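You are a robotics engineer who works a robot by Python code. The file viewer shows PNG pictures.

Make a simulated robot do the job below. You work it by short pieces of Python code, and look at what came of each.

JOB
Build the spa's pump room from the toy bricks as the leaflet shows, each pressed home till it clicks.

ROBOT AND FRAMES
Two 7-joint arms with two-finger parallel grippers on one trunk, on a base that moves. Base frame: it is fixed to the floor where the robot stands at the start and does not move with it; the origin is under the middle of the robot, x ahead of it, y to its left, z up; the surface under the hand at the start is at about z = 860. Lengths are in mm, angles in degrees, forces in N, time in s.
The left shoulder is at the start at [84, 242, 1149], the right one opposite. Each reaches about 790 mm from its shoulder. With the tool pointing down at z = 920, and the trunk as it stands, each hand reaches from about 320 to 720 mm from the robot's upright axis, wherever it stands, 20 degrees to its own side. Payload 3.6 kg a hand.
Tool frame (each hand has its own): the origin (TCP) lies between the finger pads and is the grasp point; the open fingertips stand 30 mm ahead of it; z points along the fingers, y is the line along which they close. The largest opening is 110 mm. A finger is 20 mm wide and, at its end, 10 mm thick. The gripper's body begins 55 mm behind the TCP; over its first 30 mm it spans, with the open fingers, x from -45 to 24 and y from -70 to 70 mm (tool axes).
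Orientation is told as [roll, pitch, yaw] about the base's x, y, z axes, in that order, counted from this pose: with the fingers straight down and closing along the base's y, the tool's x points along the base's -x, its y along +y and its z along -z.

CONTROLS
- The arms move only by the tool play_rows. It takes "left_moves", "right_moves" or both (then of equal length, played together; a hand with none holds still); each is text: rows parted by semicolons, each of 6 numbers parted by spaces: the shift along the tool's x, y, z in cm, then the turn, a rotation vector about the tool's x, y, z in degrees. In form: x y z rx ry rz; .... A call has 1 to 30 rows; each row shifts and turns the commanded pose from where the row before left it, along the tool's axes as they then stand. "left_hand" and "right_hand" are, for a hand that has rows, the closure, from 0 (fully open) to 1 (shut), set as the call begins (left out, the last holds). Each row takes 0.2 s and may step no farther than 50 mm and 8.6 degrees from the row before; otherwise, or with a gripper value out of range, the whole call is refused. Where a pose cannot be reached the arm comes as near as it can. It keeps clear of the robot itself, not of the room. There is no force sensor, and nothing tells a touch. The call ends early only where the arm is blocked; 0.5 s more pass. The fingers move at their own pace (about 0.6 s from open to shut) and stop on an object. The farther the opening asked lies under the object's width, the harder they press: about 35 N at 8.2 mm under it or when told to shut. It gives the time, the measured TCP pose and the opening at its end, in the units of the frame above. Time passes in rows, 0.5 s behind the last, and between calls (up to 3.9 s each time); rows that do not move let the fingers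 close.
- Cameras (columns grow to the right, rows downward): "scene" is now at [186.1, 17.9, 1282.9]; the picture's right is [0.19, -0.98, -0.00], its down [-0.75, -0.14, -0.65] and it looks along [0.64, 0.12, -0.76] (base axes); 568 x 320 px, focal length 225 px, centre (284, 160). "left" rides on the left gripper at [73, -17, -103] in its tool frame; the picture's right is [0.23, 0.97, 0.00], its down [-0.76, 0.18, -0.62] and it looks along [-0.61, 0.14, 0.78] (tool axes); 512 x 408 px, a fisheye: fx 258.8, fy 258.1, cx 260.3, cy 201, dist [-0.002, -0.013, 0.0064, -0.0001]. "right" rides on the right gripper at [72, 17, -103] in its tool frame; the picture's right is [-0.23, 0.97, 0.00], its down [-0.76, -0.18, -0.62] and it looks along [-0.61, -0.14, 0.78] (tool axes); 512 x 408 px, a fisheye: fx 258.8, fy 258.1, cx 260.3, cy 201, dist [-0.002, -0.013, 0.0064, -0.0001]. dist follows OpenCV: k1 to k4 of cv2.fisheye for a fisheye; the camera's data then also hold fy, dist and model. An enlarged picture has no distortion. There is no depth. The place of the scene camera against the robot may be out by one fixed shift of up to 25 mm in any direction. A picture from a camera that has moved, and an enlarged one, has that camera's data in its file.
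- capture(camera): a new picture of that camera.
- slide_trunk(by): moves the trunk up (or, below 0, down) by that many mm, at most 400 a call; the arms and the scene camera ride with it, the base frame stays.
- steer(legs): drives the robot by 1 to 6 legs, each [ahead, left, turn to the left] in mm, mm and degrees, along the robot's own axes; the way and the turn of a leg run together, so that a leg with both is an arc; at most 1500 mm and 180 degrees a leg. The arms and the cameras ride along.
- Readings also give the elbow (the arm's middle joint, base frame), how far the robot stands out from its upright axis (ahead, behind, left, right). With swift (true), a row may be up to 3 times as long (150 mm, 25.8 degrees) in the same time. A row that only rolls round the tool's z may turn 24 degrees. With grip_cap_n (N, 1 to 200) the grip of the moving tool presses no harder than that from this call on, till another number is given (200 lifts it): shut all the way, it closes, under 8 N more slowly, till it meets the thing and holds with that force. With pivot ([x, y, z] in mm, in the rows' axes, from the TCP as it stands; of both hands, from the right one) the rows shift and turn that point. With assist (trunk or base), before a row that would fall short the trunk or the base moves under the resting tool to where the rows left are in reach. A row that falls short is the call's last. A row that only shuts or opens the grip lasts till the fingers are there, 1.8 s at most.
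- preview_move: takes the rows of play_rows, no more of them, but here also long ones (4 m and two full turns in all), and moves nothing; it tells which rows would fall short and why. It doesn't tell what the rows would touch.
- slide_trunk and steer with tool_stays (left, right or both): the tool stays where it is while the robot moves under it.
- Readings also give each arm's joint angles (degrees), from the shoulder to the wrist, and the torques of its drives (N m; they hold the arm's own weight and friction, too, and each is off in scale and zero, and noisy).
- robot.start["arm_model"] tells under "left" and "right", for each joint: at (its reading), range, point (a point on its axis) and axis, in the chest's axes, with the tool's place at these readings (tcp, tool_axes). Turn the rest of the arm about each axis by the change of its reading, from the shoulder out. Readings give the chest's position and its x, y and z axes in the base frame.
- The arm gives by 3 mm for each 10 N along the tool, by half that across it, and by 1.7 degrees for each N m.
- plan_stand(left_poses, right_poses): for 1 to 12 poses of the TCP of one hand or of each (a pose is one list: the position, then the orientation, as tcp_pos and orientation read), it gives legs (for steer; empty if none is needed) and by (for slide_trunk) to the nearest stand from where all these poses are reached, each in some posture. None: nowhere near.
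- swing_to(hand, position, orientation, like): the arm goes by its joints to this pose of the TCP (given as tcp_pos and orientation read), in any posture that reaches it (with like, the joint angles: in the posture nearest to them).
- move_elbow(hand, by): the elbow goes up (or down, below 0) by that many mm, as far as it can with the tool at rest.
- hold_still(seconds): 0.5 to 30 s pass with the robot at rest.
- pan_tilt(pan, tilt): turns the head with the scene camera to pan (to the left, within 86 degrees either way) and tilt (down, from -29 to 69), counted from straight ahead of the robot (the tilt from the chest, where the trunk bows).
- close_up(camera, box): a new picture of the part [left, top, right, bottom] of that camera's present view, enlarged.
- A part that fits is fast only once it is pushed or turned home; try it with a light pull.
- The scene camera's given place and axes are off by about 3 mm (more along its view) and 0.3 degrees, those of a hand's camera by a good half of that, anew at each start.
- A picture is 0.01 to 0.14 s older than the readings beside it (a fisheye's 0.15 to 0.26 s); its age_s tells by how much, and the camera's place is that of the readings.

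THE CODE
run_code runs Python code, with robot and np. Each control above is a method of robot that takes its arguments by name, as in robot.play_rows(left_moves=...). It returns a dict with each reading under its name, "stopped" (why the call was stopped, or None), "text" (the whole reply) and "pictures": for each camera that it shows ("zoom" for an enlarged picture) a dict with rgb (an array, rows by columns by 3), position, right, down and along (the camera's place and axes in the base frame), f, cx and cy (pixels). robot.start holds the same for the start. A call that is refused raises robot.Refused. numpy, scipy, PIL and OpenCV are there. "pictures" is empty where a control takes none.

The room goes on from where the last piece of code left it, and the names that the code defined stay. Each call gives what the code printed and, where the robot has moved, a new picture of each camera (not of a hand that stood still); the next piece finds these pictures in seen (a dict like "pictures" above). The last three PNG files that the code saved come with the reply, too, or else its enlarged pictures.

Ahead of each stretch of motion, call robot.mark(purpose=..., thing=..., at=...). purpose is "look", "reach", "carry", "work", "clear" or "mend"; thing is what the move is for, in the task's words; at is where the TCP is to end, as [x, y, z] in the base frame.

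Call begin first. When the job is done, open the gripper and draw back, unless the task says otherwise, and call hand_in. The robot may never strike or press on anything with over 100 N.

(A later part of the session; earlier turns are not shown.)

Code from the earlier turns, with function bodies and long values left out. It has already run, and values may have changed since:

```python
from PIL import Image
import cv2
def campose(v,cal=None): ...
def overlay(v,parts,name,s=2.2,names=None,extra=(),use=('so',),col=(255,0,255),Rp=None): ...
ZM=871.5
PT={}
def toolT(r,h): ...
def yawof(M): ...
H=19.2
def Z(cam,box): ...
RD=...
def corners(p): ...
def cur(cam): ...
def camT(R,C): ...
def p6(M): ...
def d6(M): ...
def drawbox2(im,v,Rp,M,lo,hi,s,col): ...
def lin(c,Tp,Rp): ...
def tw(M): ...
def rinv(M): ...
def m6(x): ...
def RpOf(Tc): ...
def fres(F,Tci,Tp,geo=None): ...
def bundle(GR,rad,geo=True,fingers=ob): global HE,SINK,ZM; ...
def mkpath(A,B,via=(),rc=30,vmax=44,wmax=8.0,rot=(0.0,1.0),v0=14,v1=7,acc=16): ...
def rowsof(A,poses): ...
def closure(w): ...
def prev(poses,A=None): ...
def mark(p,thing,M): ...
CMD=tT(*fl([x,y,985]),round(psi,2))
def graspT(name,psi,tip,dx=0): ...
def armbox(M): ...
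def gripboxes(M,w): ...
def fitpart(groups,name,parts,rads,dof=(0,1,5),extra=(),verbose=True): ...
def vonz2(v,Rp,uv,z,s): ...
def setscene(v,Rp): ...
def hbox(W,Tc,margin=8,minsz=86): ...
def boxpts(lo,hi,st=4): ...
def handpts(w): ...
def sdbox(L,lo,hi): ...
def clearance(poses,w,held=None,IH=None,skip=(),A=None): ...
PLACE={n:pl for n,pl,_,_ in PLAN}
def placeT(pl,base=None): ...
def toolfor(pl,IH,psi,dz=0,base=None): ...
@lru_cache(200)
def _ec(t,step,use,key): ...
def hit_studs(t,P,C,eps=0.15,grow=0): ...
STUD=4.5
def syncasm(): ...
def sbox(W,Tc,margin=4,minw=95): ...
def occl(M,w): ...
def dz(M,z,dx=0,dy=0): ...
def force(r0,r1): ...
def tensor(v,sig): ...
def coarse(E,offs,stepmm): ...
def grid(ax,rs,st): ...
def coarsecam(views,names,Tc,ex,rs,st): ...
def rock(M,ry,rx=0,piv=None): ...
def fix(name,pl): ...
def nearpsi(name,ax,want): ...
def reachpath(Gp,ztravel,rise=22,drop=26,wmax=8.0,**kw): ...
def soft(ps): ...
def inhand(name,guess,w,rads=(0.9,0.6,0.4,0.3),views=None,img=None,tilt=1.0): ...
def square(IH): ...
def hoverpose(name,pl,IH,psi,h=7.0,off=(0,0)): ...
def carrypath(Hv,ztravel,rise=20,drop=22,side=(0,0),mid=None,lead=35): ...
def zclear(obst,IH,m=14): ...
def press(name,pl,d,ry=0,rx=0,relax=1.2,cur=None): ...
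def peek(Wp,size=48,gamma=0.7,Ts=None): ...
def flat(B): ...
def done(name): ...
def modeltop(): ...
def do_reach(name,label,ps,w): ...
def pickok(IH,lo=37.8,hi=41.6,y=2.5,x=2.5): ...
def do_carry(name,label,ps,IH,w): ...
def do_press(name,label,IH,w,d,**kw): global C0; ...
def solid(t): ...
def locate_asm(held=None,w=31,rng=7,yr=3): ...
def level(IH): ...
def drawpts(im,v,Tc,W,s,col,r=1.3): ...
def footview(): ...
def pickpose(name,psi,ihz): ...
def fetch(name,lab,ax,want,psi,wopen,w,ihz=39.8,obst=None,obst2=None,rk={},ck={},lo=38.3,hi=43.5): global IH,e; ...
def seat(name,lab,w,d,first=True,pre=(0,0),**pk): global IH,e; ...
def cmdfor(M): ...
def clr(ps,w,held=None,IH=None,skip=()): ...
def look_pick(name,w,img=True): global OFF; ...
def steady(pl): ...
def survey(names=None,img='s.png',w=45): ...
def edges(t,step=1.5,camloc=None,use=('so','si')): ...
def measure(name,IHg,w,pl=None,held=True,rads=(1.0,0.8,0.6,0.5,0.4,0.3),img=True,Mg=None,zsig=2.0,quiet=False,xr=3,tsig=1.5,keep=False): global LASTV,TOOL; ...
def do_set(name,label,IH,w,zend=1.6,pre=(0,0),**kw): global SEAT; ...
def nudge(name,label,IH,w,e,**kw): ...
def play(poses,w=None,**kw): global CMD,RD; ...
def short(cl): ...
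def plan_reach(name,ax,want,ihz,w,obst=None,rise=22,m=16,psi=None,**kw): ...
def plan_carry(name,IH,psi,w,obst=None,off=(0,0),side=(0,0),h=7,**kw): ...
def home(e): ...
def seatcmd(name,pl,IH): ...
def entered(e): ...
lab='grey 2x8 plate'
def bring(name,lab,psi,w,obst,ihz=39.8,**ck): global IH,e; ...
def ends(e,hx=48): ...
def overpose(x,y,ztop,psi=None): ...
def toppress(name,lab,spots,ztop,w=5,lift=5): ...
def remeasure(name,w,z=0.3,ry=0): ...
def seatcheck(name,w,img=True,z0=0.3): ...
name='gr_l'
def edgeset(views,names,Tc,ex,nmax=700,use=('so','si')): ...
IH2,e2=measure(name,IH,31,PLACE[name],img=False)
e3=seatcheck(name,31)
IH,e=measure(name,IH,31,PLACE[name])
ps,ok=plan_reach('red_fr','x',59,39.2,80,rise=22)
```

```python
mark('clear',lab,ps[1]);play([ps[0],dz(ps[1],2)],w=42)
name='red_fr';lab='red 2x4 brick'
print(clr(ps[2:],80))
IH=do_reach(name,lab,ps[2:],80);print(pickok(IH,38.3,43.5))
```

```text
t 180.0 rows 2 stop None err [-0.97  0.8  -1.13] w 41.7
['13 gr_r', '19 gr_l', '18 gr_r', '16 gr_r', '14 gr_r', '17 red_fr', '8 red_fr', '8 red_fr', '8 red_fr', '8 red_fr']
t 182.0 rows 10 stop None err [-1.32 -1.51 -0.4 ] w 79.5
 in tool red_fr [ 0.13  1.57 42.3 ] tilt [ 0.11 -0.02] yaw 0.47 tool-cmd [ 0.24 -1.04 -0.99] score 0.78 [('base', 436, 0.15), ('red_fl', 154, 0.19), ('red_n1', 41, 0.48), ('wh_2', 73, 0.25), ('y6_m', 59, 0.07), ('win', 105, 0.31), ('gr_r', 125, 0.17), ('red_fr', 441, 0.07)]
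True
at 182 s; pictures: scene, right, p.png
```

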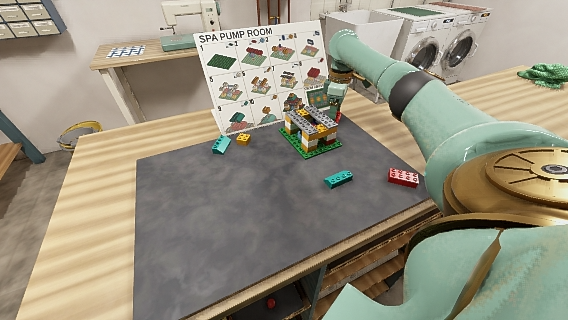

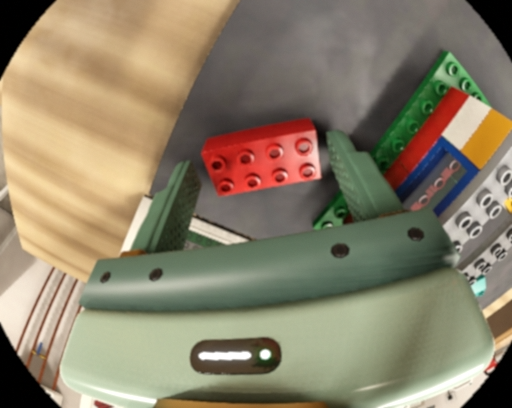

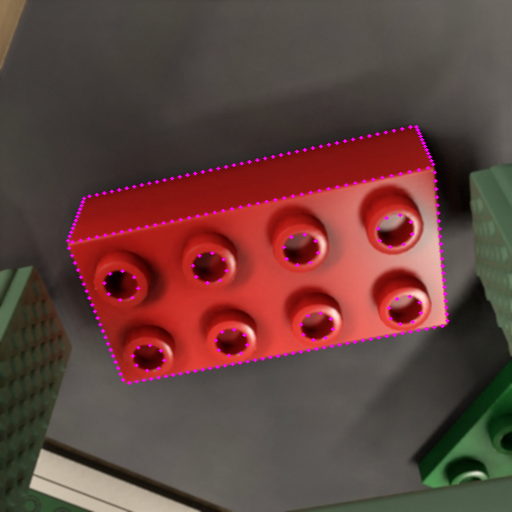

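```python
ok=bring(name,lab,19,63,None,ihz=40.6,h=7.5,rise=22);print(ok)
```

```text
carry red_fr 18.9 every row is in reach 22,26,31,30,22,22,27,28,11,5,3,3 least: 3 gr_l
t 184.8 rows 12 stop None err [-0.47  0.07 -1.75] w 62.4
 fit [('h', 'red_fr', 444, 0.06), ('s', 'red_fr', 578, 0.09), ('s', 'wh_1', 103, 0.33), ('s', 'wh_2', 57, 0.34), ('s', 'wh_3', 87, 0.34)] in hand [ 0.92 -0.02 40.14] tilt [0.07 0.32] | tool-cmd [ 0.86  0.61 -0.98 -0.14 -0.15  0.04] plate [-0.19  0.49  0.21  0.03]
 PART vs place xyz [-0.33 -0.36 10.4 ] rot [ 0.04  0.1  -0.2 ]
True
at 185 s; pictures: scene, right, m.png
```

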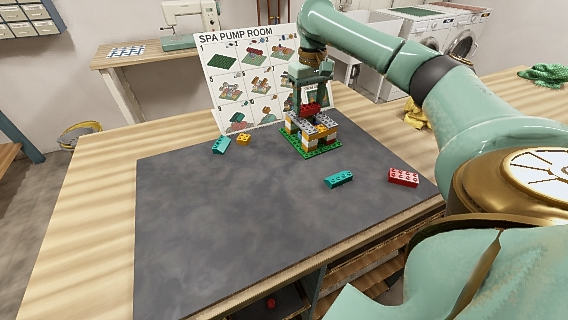

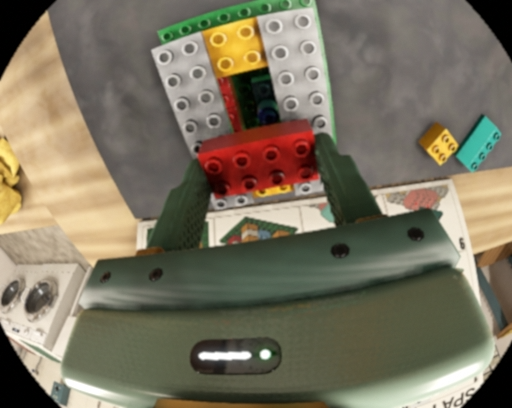

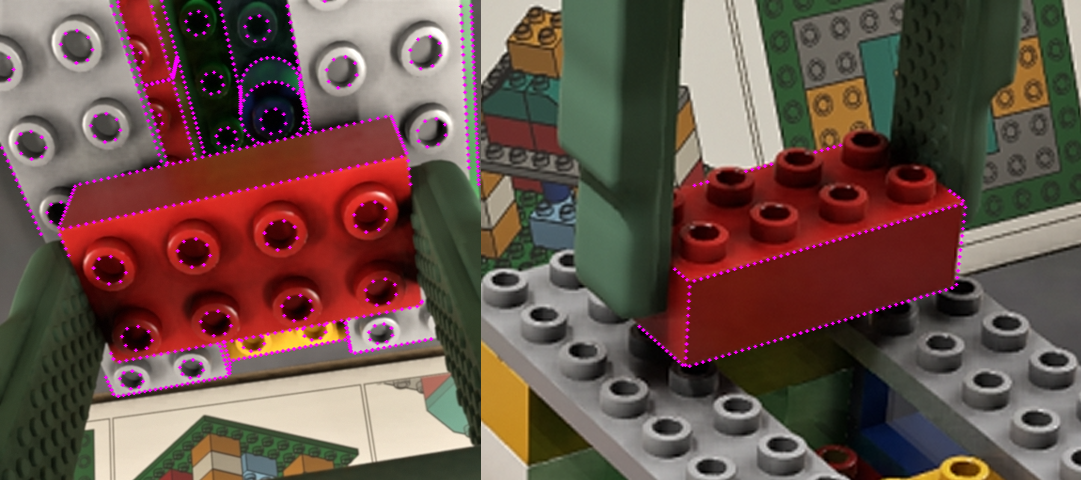

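```python
seat(name,lab,63,13);print(e)
```

```text
t 185.7 rows 4 stop None err [-0.64  0.82 -1.94] w 62.4
 fit [('h', 'red_fr', 445, 0.07), ('s', 'red_fr', 486, 0.3), ('h', 'red_n1', 166, 0.26), ('s', 'red_n1', 26, 0.26), ('s', 'wh_1', 116, 0.27), ('s', 'wh_2', 57, 0.31), ('s', 'wh_3', 87, 0.3)] in hand [ 0.91 -0.04 40.21] tilt [0.21 0.33] | tool-cmd [-0.26  0.18 -2.09 -0.18 -0.13  0.14] plate [ 0.47 -0.24  0.06  0.03]
 PART vs place xyz [0.53 0.01 3.58] rot [-0.1   0.06 -0.19]
t 187.7 rows 7 stop None err [ 1.09  1.63 -1.62] w 62.4
 fit [('h', 'red_fr', 442, 0.07), ('s', 'red_fr', 551, 0.09), ('h', 'red_n1', 160, 0.25), ('s', 'wh_f', 26, 0.29), ('s', 'wh_1', 122, 0.29), ('s', 'wh_2', 56, 0.32), ('s', 'wh_3', 87, 0.33)] in hand [ 1.1   0.02 40.01] tilt [-0.09  1.08] | tool-cmd [ 1.55  1.44 -0.06 -0.17 -0.22  0.08] plate [-1.49  1.22  0.14  0.02]
 PART vs place xyz [ 0.04  0.14 -0.32] rot [0.14 0.67 0.03]
 highest corner -0.06
HOME
[ 0.04  0.14 -0.32  0.14  0.67  0.03]
at 188 s; pictures: scene, right, m.png
```

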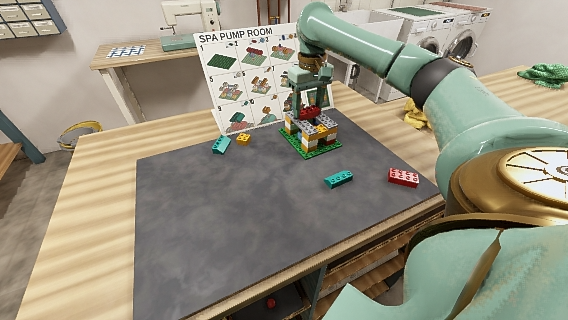

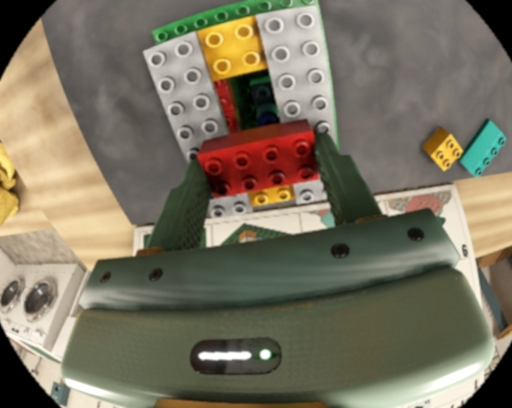

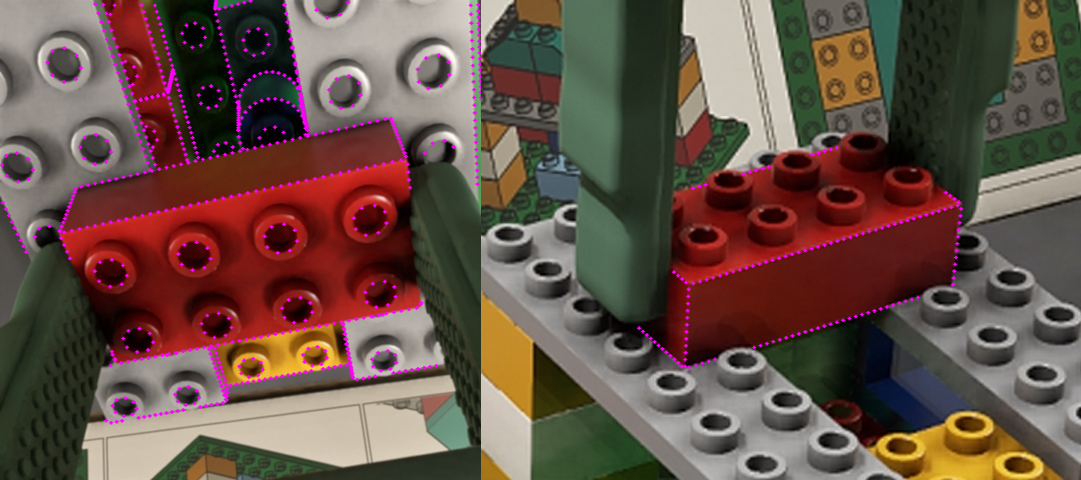

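```python
e3=seatcheck(name,63)
done(name)
for want in(-29,151):
    ps,ok=plan_reach('red_n2','x',want,39.2,78,rise=18);print(ok,len(ps))
```

```text
SEAT z -0.15 rx 0.14 ry 0.18 [(593, 0.09)]
reach red_n2 -29.2 every row is in reach 4,6,10,21,36,42,63,87,74,40,16,7,7,7,7 least: 6 red_fr
True 15
reach red_n2 150.8 every row is in reach 4,6,10,24,36,37,40,41,44,49,55,63,74,87,87,82,66,42,17,7,7,7,7 least: 6 red_fr
True 23
at 188 s; pictures: scene, m.png
```

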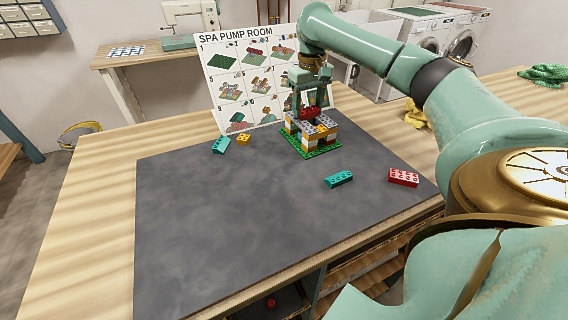

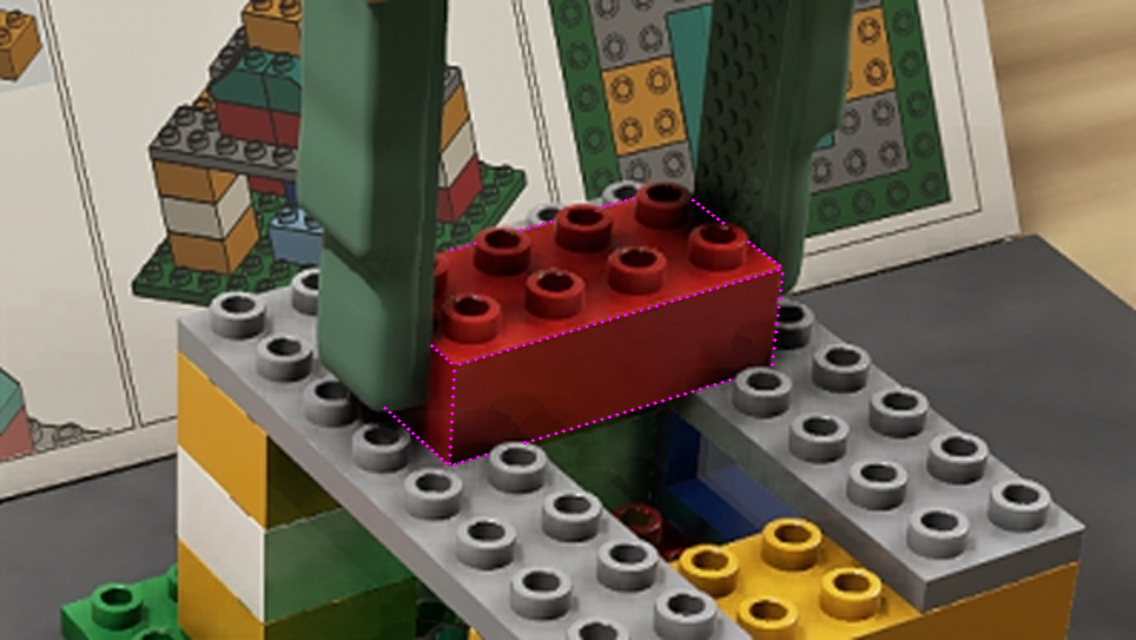

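```python
name='red_n2';lab='red 2x4 brick'
ok=fetch(name,lab,'x',-29,19,78,63,ihz=39.3,rk=dict(rise=18),ck=dict(off=(-2,0),side=(-12,0),h=7.5));print(ok)
```

```text
reach red_n2 -29.2 every row is in reach 4,6,10,21,36,42,63,87,74,40,16,7,7,7,7 least: 6 red_fr
t 191.4 rows 15 stop None err [-0.34 -0.83 -0.8 ] w 78.4
 in tool red_n2 [ 0.76  0.8  41.08] tilt [-0.07 -0.09] yaw -0.07 tool-cmd [ 0.1  -1.35  0.32] score 0.77 [('teal_r', 193, 0.09), ('red_n2', 443, 0.04)]
carry red_n2 19.0 every row is in reach 74,76,82,95,99,87,58,38,36,17,5,3,2,2 least: 2 red_fr
t 194.6 rows 14 stop None err [ 0.2   0.66 -1.41] w 62.5
 fit [('h', 'red_n2', 419, 0.1), ('s', 'red_n2', 588, 0.13), ('s', 'wh_2', 57, 0.3), ('s', 'wh_3', 87, 0.33)] in hand [ 0.46 -0.19 42.19] tilt [ 0.18 -0.16] | tool-cmd [ 1.04  0.75 -1.07  0.16  0.04 -0.02] plate [-0.25 -0.41  0.08  0.05]
 PART vs place xyz [-1.51  0.36  7.27] rot [-0.41 -0.19 -0.08]
True
at 195 s; pictures: scene, right, p.png, m.png
```

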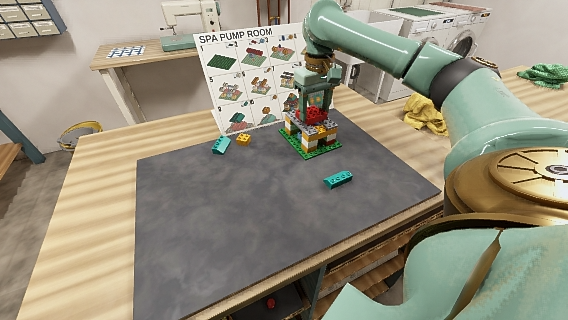

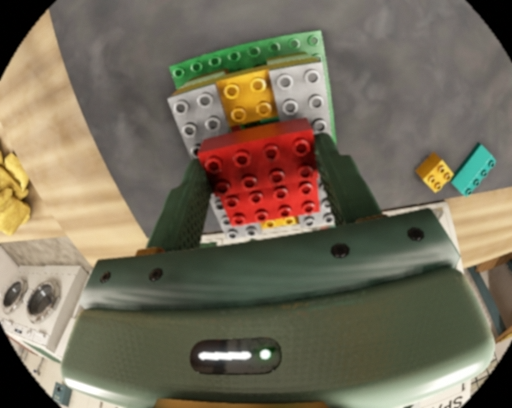

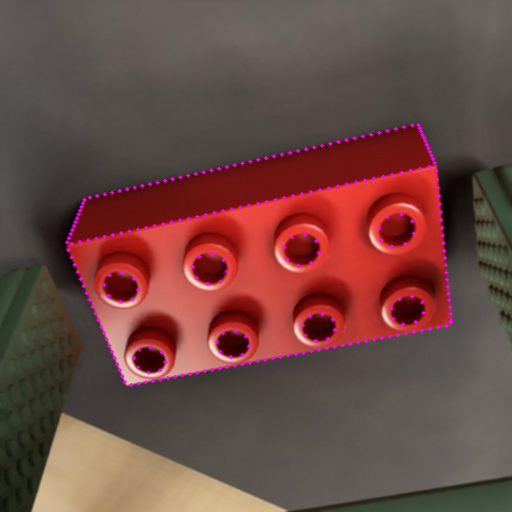

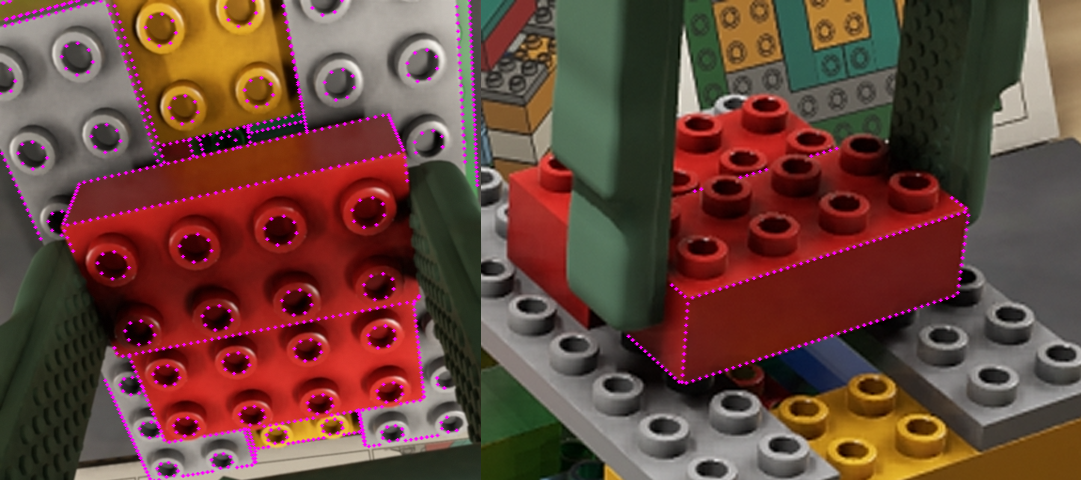

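```python
for z in (39.5,41,42.5):
    I0=square(IH);I0[2,3]=z
    I1,e1=measure(name,I0,63,PLACE[name],img=False,rads=(1.2,1.0,0.8,0.6,0.5,0.4,0.3))
Vh,Th,Vs,Ts=LASTV
overlay(Vs[3],PT,'m.png',2.0,Rp=RpOf(Ts),extra=occl(TOOL,63),use=('so',),names=[name,'red_fr','gr_l'])
```

```text
fit [('h', 'red_n2', 419, 0.12), ('s', 'red_n2', 586, 0.14), ('s', 'wh_2', 57, 0.31), ('s', 'wh_3', 87, 0.33)] in hand [ 0.48 -0.16 42.13] tilt [ 0.21 -0.15] | tool-cmd [ 1.06  0.71 -1.04  0.17  0.04 -0.  ] plate [-0.03  0.    0.09  0.  ]
 PART vs place xyz [-1.53  0.34  7.28] rot [-0.46 -0.18 -0.11]
 fit [('h', 'red_n2', 416, 0.1), ('s', 'red_n2', 585, 0.14), ('s', 'wh_1', 138, 0.26), ('s', 'wh_2', 57, 0.31), ('s', 'wh_3', 87, 0.34)] in hand [ 0.45 -0.21 42.24] tilt [ 0.22 -0.18] | tool-cmd [ 1.09  0.73 -1.15  0.15  0.03 -0.02] plate [ 0.01 -0.    0.09 -0.01]
 PART vs place xyz [-1.54  0.34  7.29] rot [-0.45 -0.23 -0.08]
 fit [('h', 'red_n2', 411, 0.11), ('s', 'red_n2', 586, 0.13), ('s', 'wh_1', 138, 0.26), ('s', 'wh_2', 57, 0.3), ('s', 'wh_3', 87, 0.34)] in hand [ 0.46 -0.17 42.17] tilt [ 0.19 -0.17] | tool-cmd [ 1.03  0.7  -1.04  0.15  0.05 -0.01] plate [-0.   -0.01  0.08  0.01]
 PART vs place xyz [-1.5   0.35  7.25] rot [-0.42 -0.19 -0.09]
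at 195 s; pictures: m.png
```

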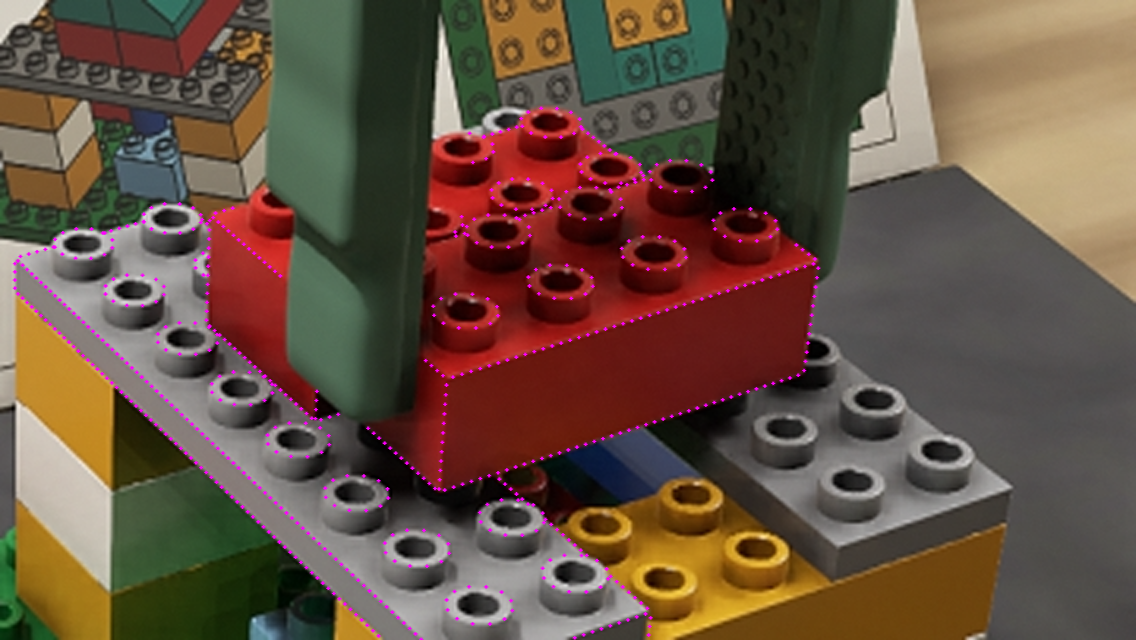

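```python
IH=I1;seat(name,lab,63,13,pre=(-0.6,0));print(e)
```

```text
t 195.5 rows 4 stop None err [-0.   -0.08 -1.77] w 62.5
 fit [('s', 'red_n1', 16, 0.25), ('h', 'red_n2', 403, 0.11), ('s', 'red_n2', 585, 0.12), ('s', 'wh_1', 138, 0.25), ('s', 'wh_2', 57, 0.33), ('s', 'wh_3', 87, 0.34)] in hand [ 0.52 -0.22 42.16] tilt [0.23 0.04] | tool-cmd [ 1.8   1.03 -2.57  0.05 -0.35  0.13] plate [ 0.08 -0.    0.05  0.01]
 PART vs place xyz [-0.68  0.7   3.99] rot [-0.01 -0.25 -0.15]
t 196.2 rows 3 stop None err [ 1.45 -0.38 -2.78] w 62.5
 fit [('s', 'red_n1', 16, 0.27), ('h', 'red_n2', 383, 0.08), ('s', 'red_n2', 570, 0.2), ('s', 'wh_1', 140, 0.26), ('s', 'wh_2', 57, 0.36), ('s', 'wh_3', 87, 0.35)] in hand [ 0.81 -0.29 42.05] tilt [0.06 0.66] | tool-cmd [ 1.99  0.8  -1.71  0.06 -0.17  0.31] plate [-0.23  0.12  0.22 -0.06]
 PART vs place xyz [-0.51 -0.41  3.23] rot [ 0.13  0.46 -0.03]
t 197.9 rows 7 stop None err [ 0.1   0.4  -0.39] w 62.5
 fit [('h', 'red_n2', 449, 0.05), ('s', 'red_n2', 563, 0.1), ('s', 'wh_1', 140, 0.26), ('s', 'wh_2', 67, 0.28), ('s', 'wh_3', 87, 0.36)] in hand [ 1.22 -0.1  41.12] tilt [0.12 0.63] | tool-cmd [ 1.39  0.76  0.65  0.09 -0.31  0.02] plate [-0.15 -0.33  0.08  0.16]
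 PART vs place xyz [-0.02  0.08 -0.07] rot [0.04 0.33 0.05]
 highest corner 0.04
HOME
[-0.02  0.08 -0.07  0.04  0.33  0.05]
at 198 s; pictures: scene, right, m.png
```

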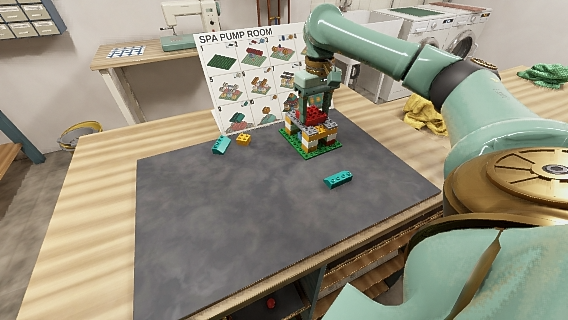

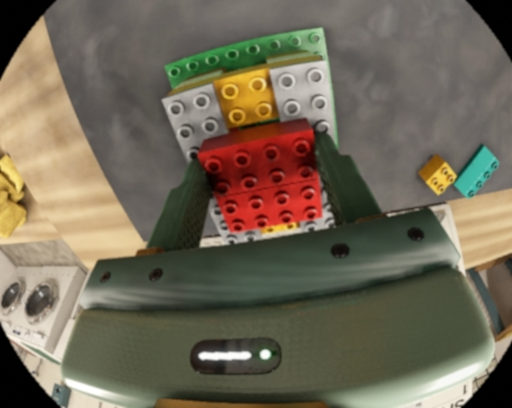

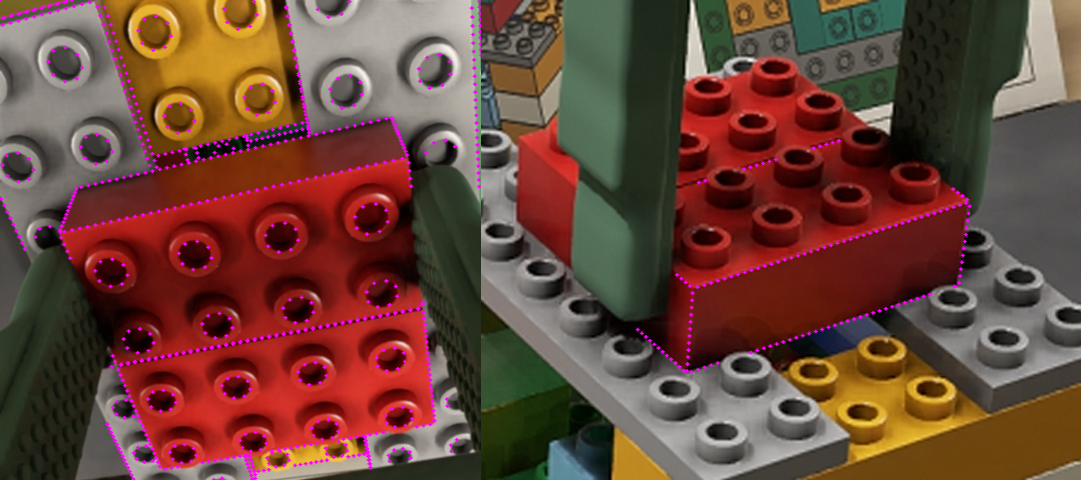

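```python
e3=seatcheck(name,63,img=False)
assert e3[2]<0.25
done(name)
def seat(name,lab,w,d,first=True,pre=(0,0),relax=0.5,**pk):
    global IH,e
    if first: IH,e=do_set(name,lab,IH,w,pre=pre)
    for k in range(2):
        if entered(e) or np.hypot(e[0],e[1])>2.5: break
        IH,e=nudge(name,lab,IH,w,e)
    if entered(e):
        IH,e=do_press(name,lab,IH,w,d,relax=relax,**pk);print('HOME' if home(e) else 'NOT HOME')
    else: print('NOT ENTERED')
name='teal_r';lab='teal 2x4 slope'
ok=fetch(name,lab,'x',19,19,78,63,ihz=34.0,rk=dict(rise=18),ck=dict(h=7.5),lo=32.5,hi=38.5);print(ok)
```

```text
SEAT z -0.10 rx 0.02 ry 0.30 [(591, 0.08)]
reach teal_r 18.6 every row is in reach 6,7,12,27,48,73,37,13,7,7,7,7 least: 7 red_n2
t 200.7 rows 12 stop None err [ 1.07 -1.04 -0.8 ] w 78.3
 in tool teal_r [-0.17  1.17 36.32] tilt [ 0.06 -0.26] yaw 0.42 tool-cmd [ 1.1  -0.44 -0.22] score 0.62 [('teal_r', 431, 0.07)]
carry teal_r 19.2 every row is in reach 74,76,87,91,68,46,30,31,28,11,5,3,3 least: 3 red_fr
t 203.8 rows 13 stop None err [1.06 0.95 0.06] w 62.6
 fit [('s', 'wh_1', 71, 0.3), ('s', 'wh_2', 57, 0.29), ('s', 'wh_3', 87, 0.4), ('h', 'teal_r', 458, 0.07), ('s', 'teal_r', 496, 0.1)] in hand [-0.07 -0.07 35.45] tilt [-0.26 -0.35] | tool-cmd [ 1.42  1.55 -0.15 -0.25  0.19 -0.26] plate [ 0.08 -0.25  0.19  0.17]
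 PART vs place xyz [-0.81  1.39  8.01] rot [ 0.42 -0.28  0.12]
True
at 204 s; pictures: scene, right, p.png, m.png
```

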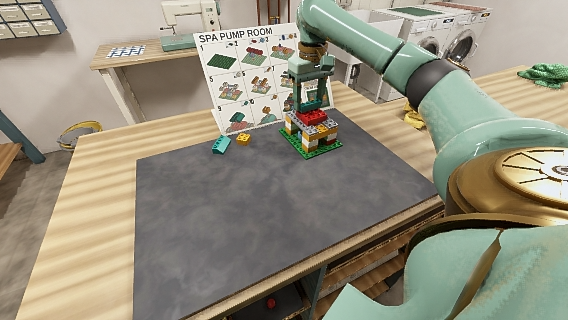

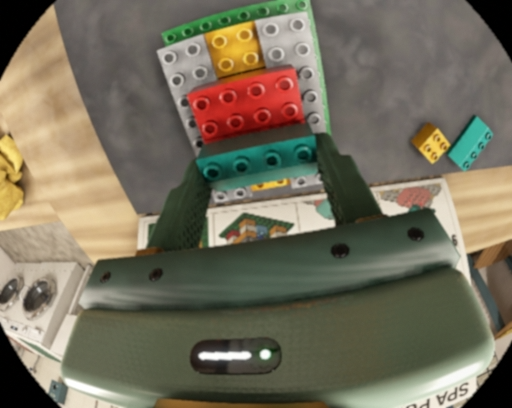

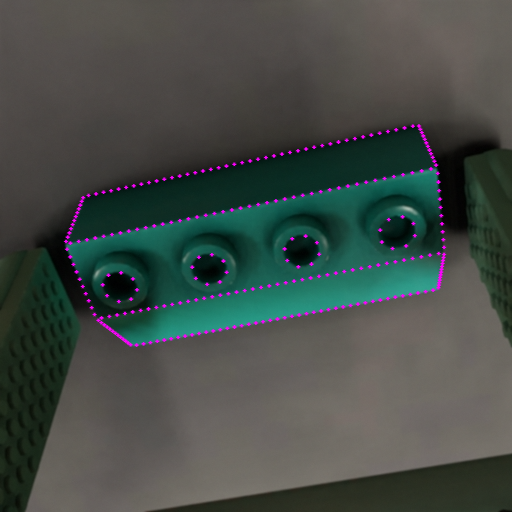

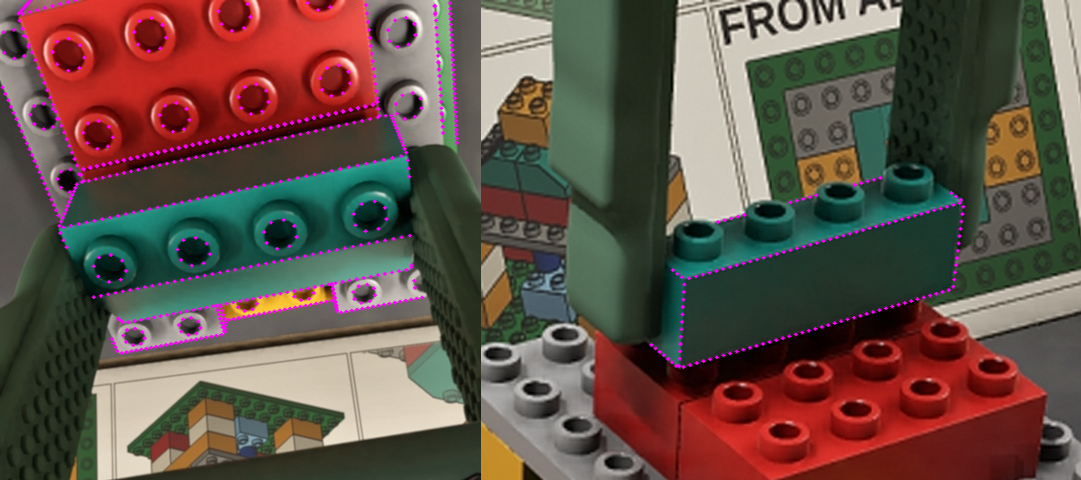

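```python
seat(name,lab,63,19,relax=1.2);print(e)
```

```text
t 204.7 rows 4 stop None err [ 0.61  0.68 -3.45] w 62.6
 fit [('s', 'wh_1', 77, 0.34), ('s', 'wh_3', 87, 0.37), ('h', 'teal_r', 450, 0.08), ('s', 'teal_r', 487, 0.36)] in hand [-0.33 -0.17 35.6 ] tilt [-0.13 -0.84] | tool-cmd [ 1.29  0.2  -3.04 -0.33  0.03 -0.27] plate [ 0.12 -0.38  0.16  0.07]
 PART vs place xyz [ 0.05 -0.22  4.72] rot [-0.12 -0.59 -0.15]
t 205.7 rows 3 stop None err [ 0.68  0.09 -2.2 ] w 62.6
 fit [('s', 'wh_1', 78, 0.3), ('s', 'wh_2', 57, 0.29), ('s', 'wh_3', 87, 0.35), ('h', 'teal_r', 460, 0.07), ('s', 'teal_r', 492, 0.11)] in hand [-0.16 -0.14 35.57] tilt [ 0.1  -0.35] | tool-cmd [ 1.15  0.1  -1.61 -0.12 -0.04 -0.18] plate [-0.16  0.26  0.21 -0.07]
 PART vs place xyz [-0.18 -0.51  3.97] rot [-0.52 -0.39 -0.2 ]
t 206.6 rows 3 stop None err [ 1.05 -0.37 -2.78] w 62.6
 fit [('s', 'wh_1', 79, 0.3), ('s', 'wh_2', 57, 0.28), ('s', 'wh_3', 87, 0.36), ('h', 'teal_r', 457, 0.06), ('s', 'teal_r', 498, 0.09)] in hand [-0.2  -0.16 35.56] tilt [-0.15 -0.44] | tool-cmd [ 0.79 -0.02 -1.66 -0.15  0.   -0.04] plate [-0.3   0.03  0.23  0.13]
 PART vs place xyz [ 0.82 -0.14  3.2 ] rot [-0.29 -0.35 -0.04]
t 208.5 rows 8 stop None err [ 0.25  0.11 -1.33] w 62.6
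 fit [('s', 'wh_1', 84, 0.32), ('s', 'wh_2', 57, 0.34), ('s', 'wh_3', 87, 0.36), ('h', 'teal_r', 439, 0.04), ('s', 'teal_r', 451, 0.1)] in hand [ 0.21  0.07 33.94] tilt [-0.53  0.69] | tool-cmd [ 0.73  0.07  0.09 -0.16 -0.52  0.04] plate [ 0.08  0.13  0.3  -0.02]
 PART vs place xyz [0.47 0.09 0.31] rot [ 0.09  0.11 -0.05]
 highest corner 0.39
HOME
[ 0.47  0.09  0.31  0.09  0.11 -0.05]
at 209 s; pictures: scene, right, m.png
```

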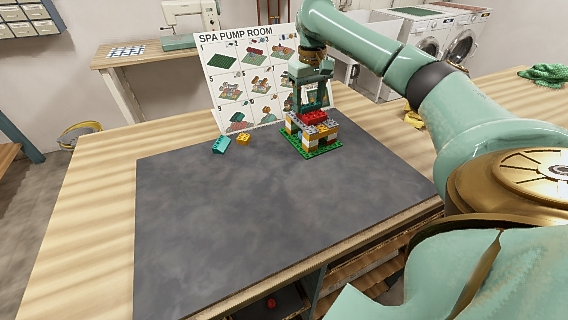

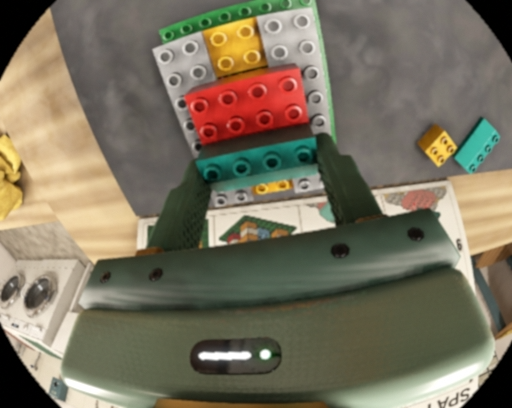

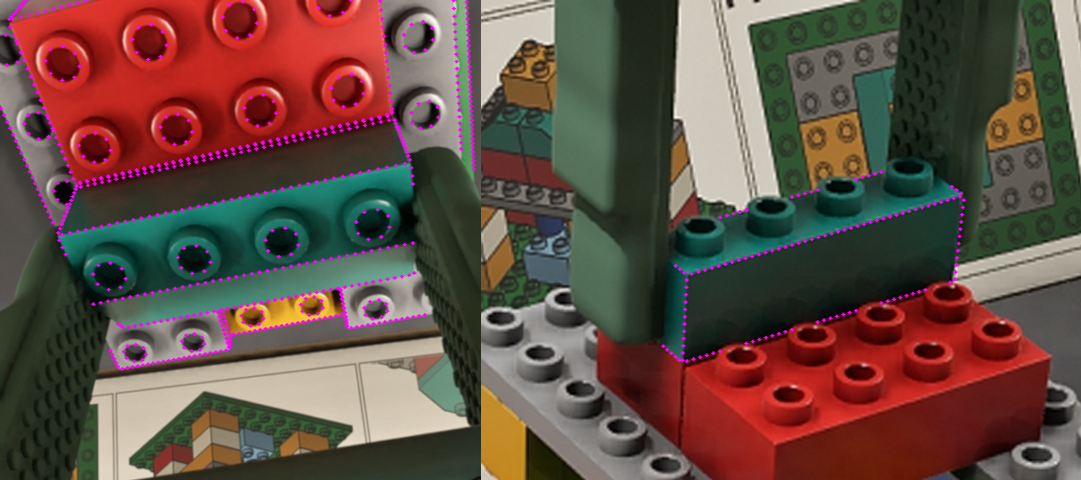

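```python
IH2,e2=measure(name,IH,63,PLACE[name],img=False)
e3=seatcheck(name,63,img=False)
s0=cur('scene');Ts=camT(*campose(s0))
v=Z('scene',sbox(corners(PT[name]),Ts,minw=50))
Image.fromarray(cv2.resize(v['rgb'],None,fx=2.2,fy=2.2,interpolation=cv2.INTER_CUBIC)).save('a.png')
v=Z('right',[180,100,330,200])
Image.fromarray(cv2.resize(v['rgb'],None,fx=2,fy=2,interpolation=cv2.INTER_CUBIC)).save('b.png')
```

```text
fit [('s', 'wh_1', 82, 0.31), ('s', 'wh_2', 57, 0.32), ('s', 'wh_3', 87, 0.33), ('h', 'teal_r', 444, 0.04), ('s', 'teal_r', 452, 0.11)] in hand [ 0.2   0.08 33.94] tilt [-0.53  0.71] | tool-cmd [ 0.75  0.09  0.08 -0.16 -0.53 -0.  ] plate [0.02 0.02 0.29 0.04]
 PART vs place xyz [0.46 0.1  0.31] rot [ 0.09  0.13 -0.05]
 SEAT z 0.09 rx -0.04 ry 1.25 [(466, 0.13)]
at 209 s; pictures: a.png, b.png
```

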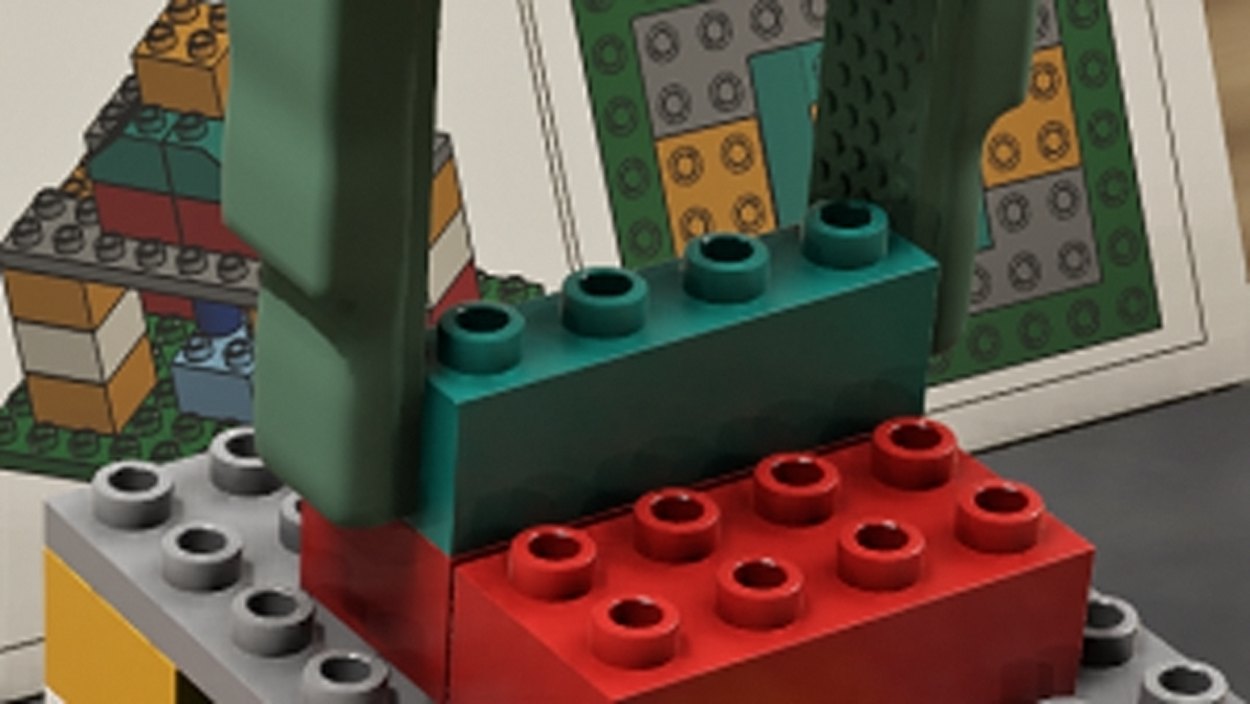

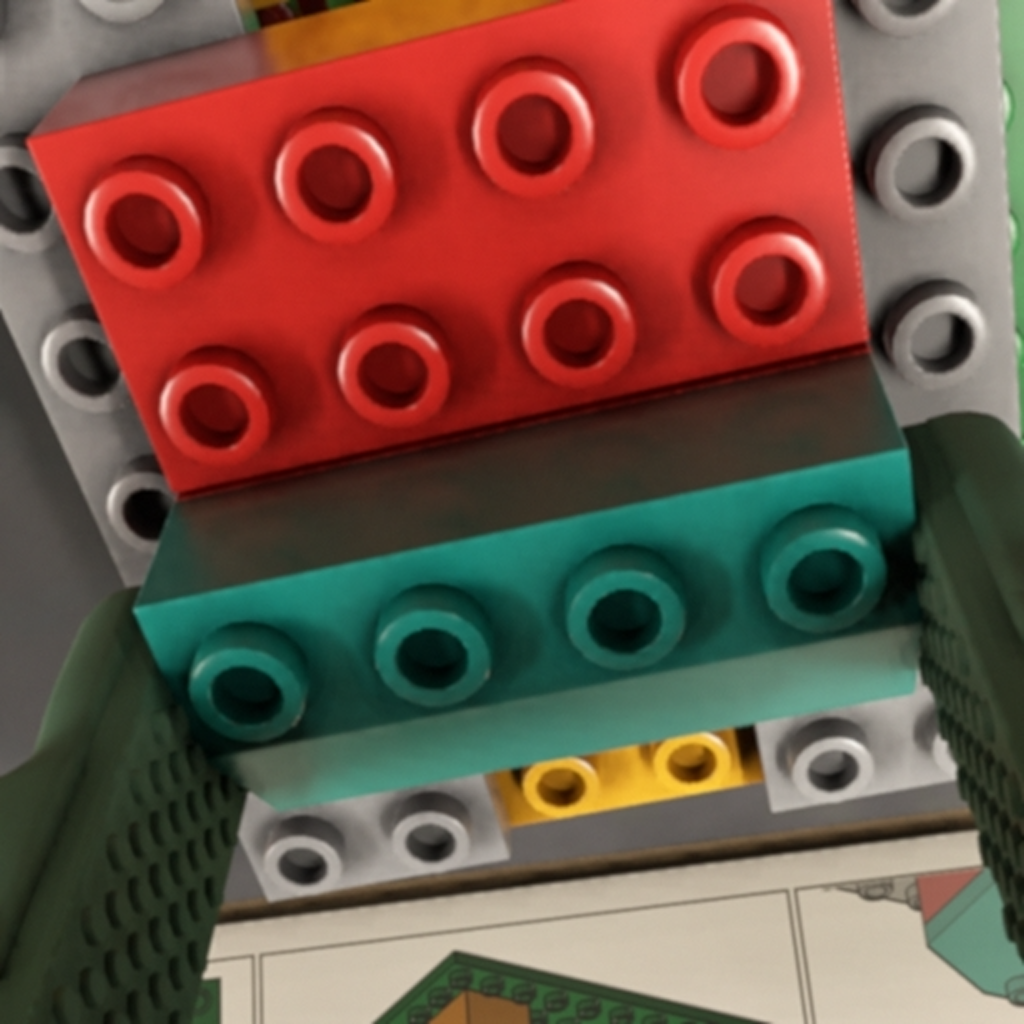

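```python
ztop=83.2+H+STUD
C=overpose(9,0,ztop);rise=C[2,3]+5.5-CMD[2,3];print(rise)
ps=[CMD,dz(CMD,rise*0.55),dz(CMD,rise)];print(clr(ps,74))
mark('clear',lab,ps[-1]);play(ps,w=74)
A=CMD;d=19
ps=[dz(C,5.5,-(C[0,3]-A[0,3])*0.4,0),dz(C,4.0),dz(C,-0.5),dz(C,-d*0.45),dz(C,-d*0.8),dz(C,-d),dz(C,-d),dz(C,-d*0.4),dz(C,6),dz(C,9)]
for p in ps: print(np.round(p6(p),1))
print(prev(ps))
mark('work',lab,C);play(ps,w=5)
e3=seatcheck(name,5)
```

```text
27.63109824737137
['4 teal_r', '4 teal_r', '6 teal_r']
t 209.8 rows 3 stop None err [-0.1   2.   -1.52] w 73.8
[ 708.5   -4.9 1021.1    0.     0.    19.5]
[ 706.    -5.8 1019.6    0.     0.    19.5]
[ 706.    -5.8 1015.1    0.     0.    19.5]
[ 706.    -5.8 1007.1    0.     0.    19.5]
[ 706.    -5.8 1000.4    0.     0.    19.5]
[706.   -5.8 996.6   0.    0.   19.5]
[706.   -5.8 996.6   0.    0.   19.5]
[ 706.    -5.8 1008.     0.     0.    19.5]
[ 706.    -5.8 1021.6    0.     0.    19.5]
[ 706.    -5.8 1024.6    0.     0.    19.5]
every row is in reach
t 212.3 rows 10 stop None err [-1.12  0.43 -2.2 ] w 5.5
 SEAT z -0.01 rx 0.01 ry -0.21 [(587, 0.15)]
at 212 s; pictures: scene, right, m.png
```

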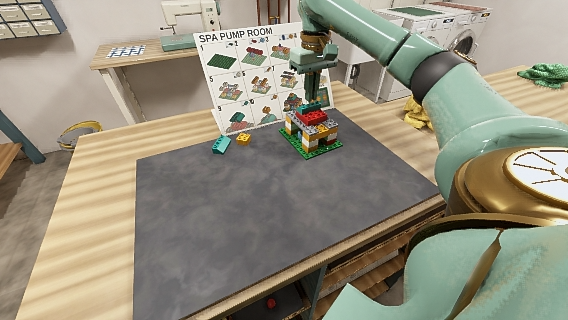

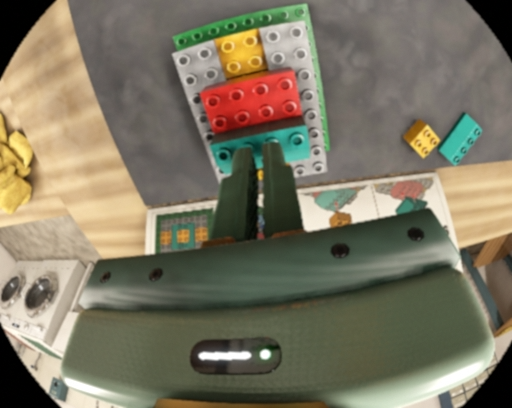

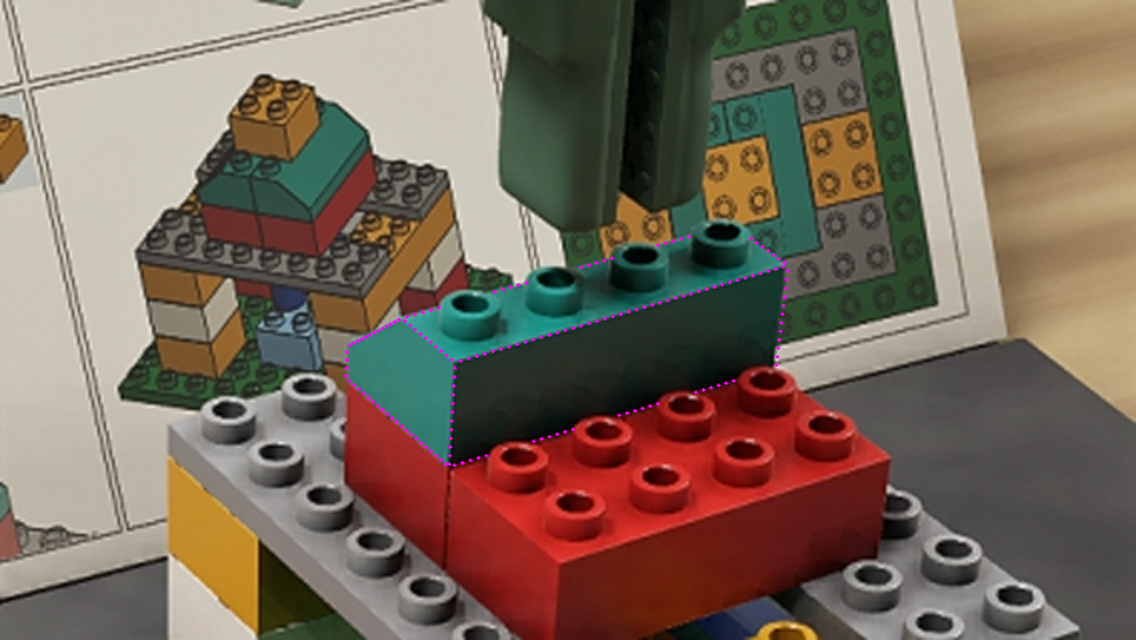

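```python
s0=cur('scene');Ts=camT(*campose(s0))
v=Z('scene',sbox(corners(PT[name]),Ts,minw=50))
Image.fromarray(cv2.resize(v['rgb'],None,fx=2.2,fy=2.2,interpolation=cv2.INTER_CUBIC)).save('a.png')
v=Z('right',[190,90,320,180])
Image.fromarray(cv2.resize(v['rgb'],None,fx=2,fy=2,interpolation=cv2.INTER_CUBIC)).save('b.png')
IHx=rinv(toolT(RD,'right'))@PT[name]['T']
I2,e2=measure(name,IHx,5,PLACE[name],held=False,img=False)
```

```text
fit [('s', 'wh_1', 85, 0.3), ('s', 'wh_2', 57, 0.32), ('s', 'wh_3', 87, 0.37), ('h', 'teal_r', 331, 0.09), ('s', 'teal_r', 579, 0.14)] in hand [-7.11 -0.12 67.08] tilt [-0.35  0.08] | tool-cmd [ 0.33  0.95 -1.28  0.03  0.1  -0.04] plate [0.18 0.02 0.19 0.  ]
 PART vs place xyz [ 0.41  0.17 -0.27] rot [0.26 0.07 0.13]
at 212 s; pictures: a.png, b.png
```

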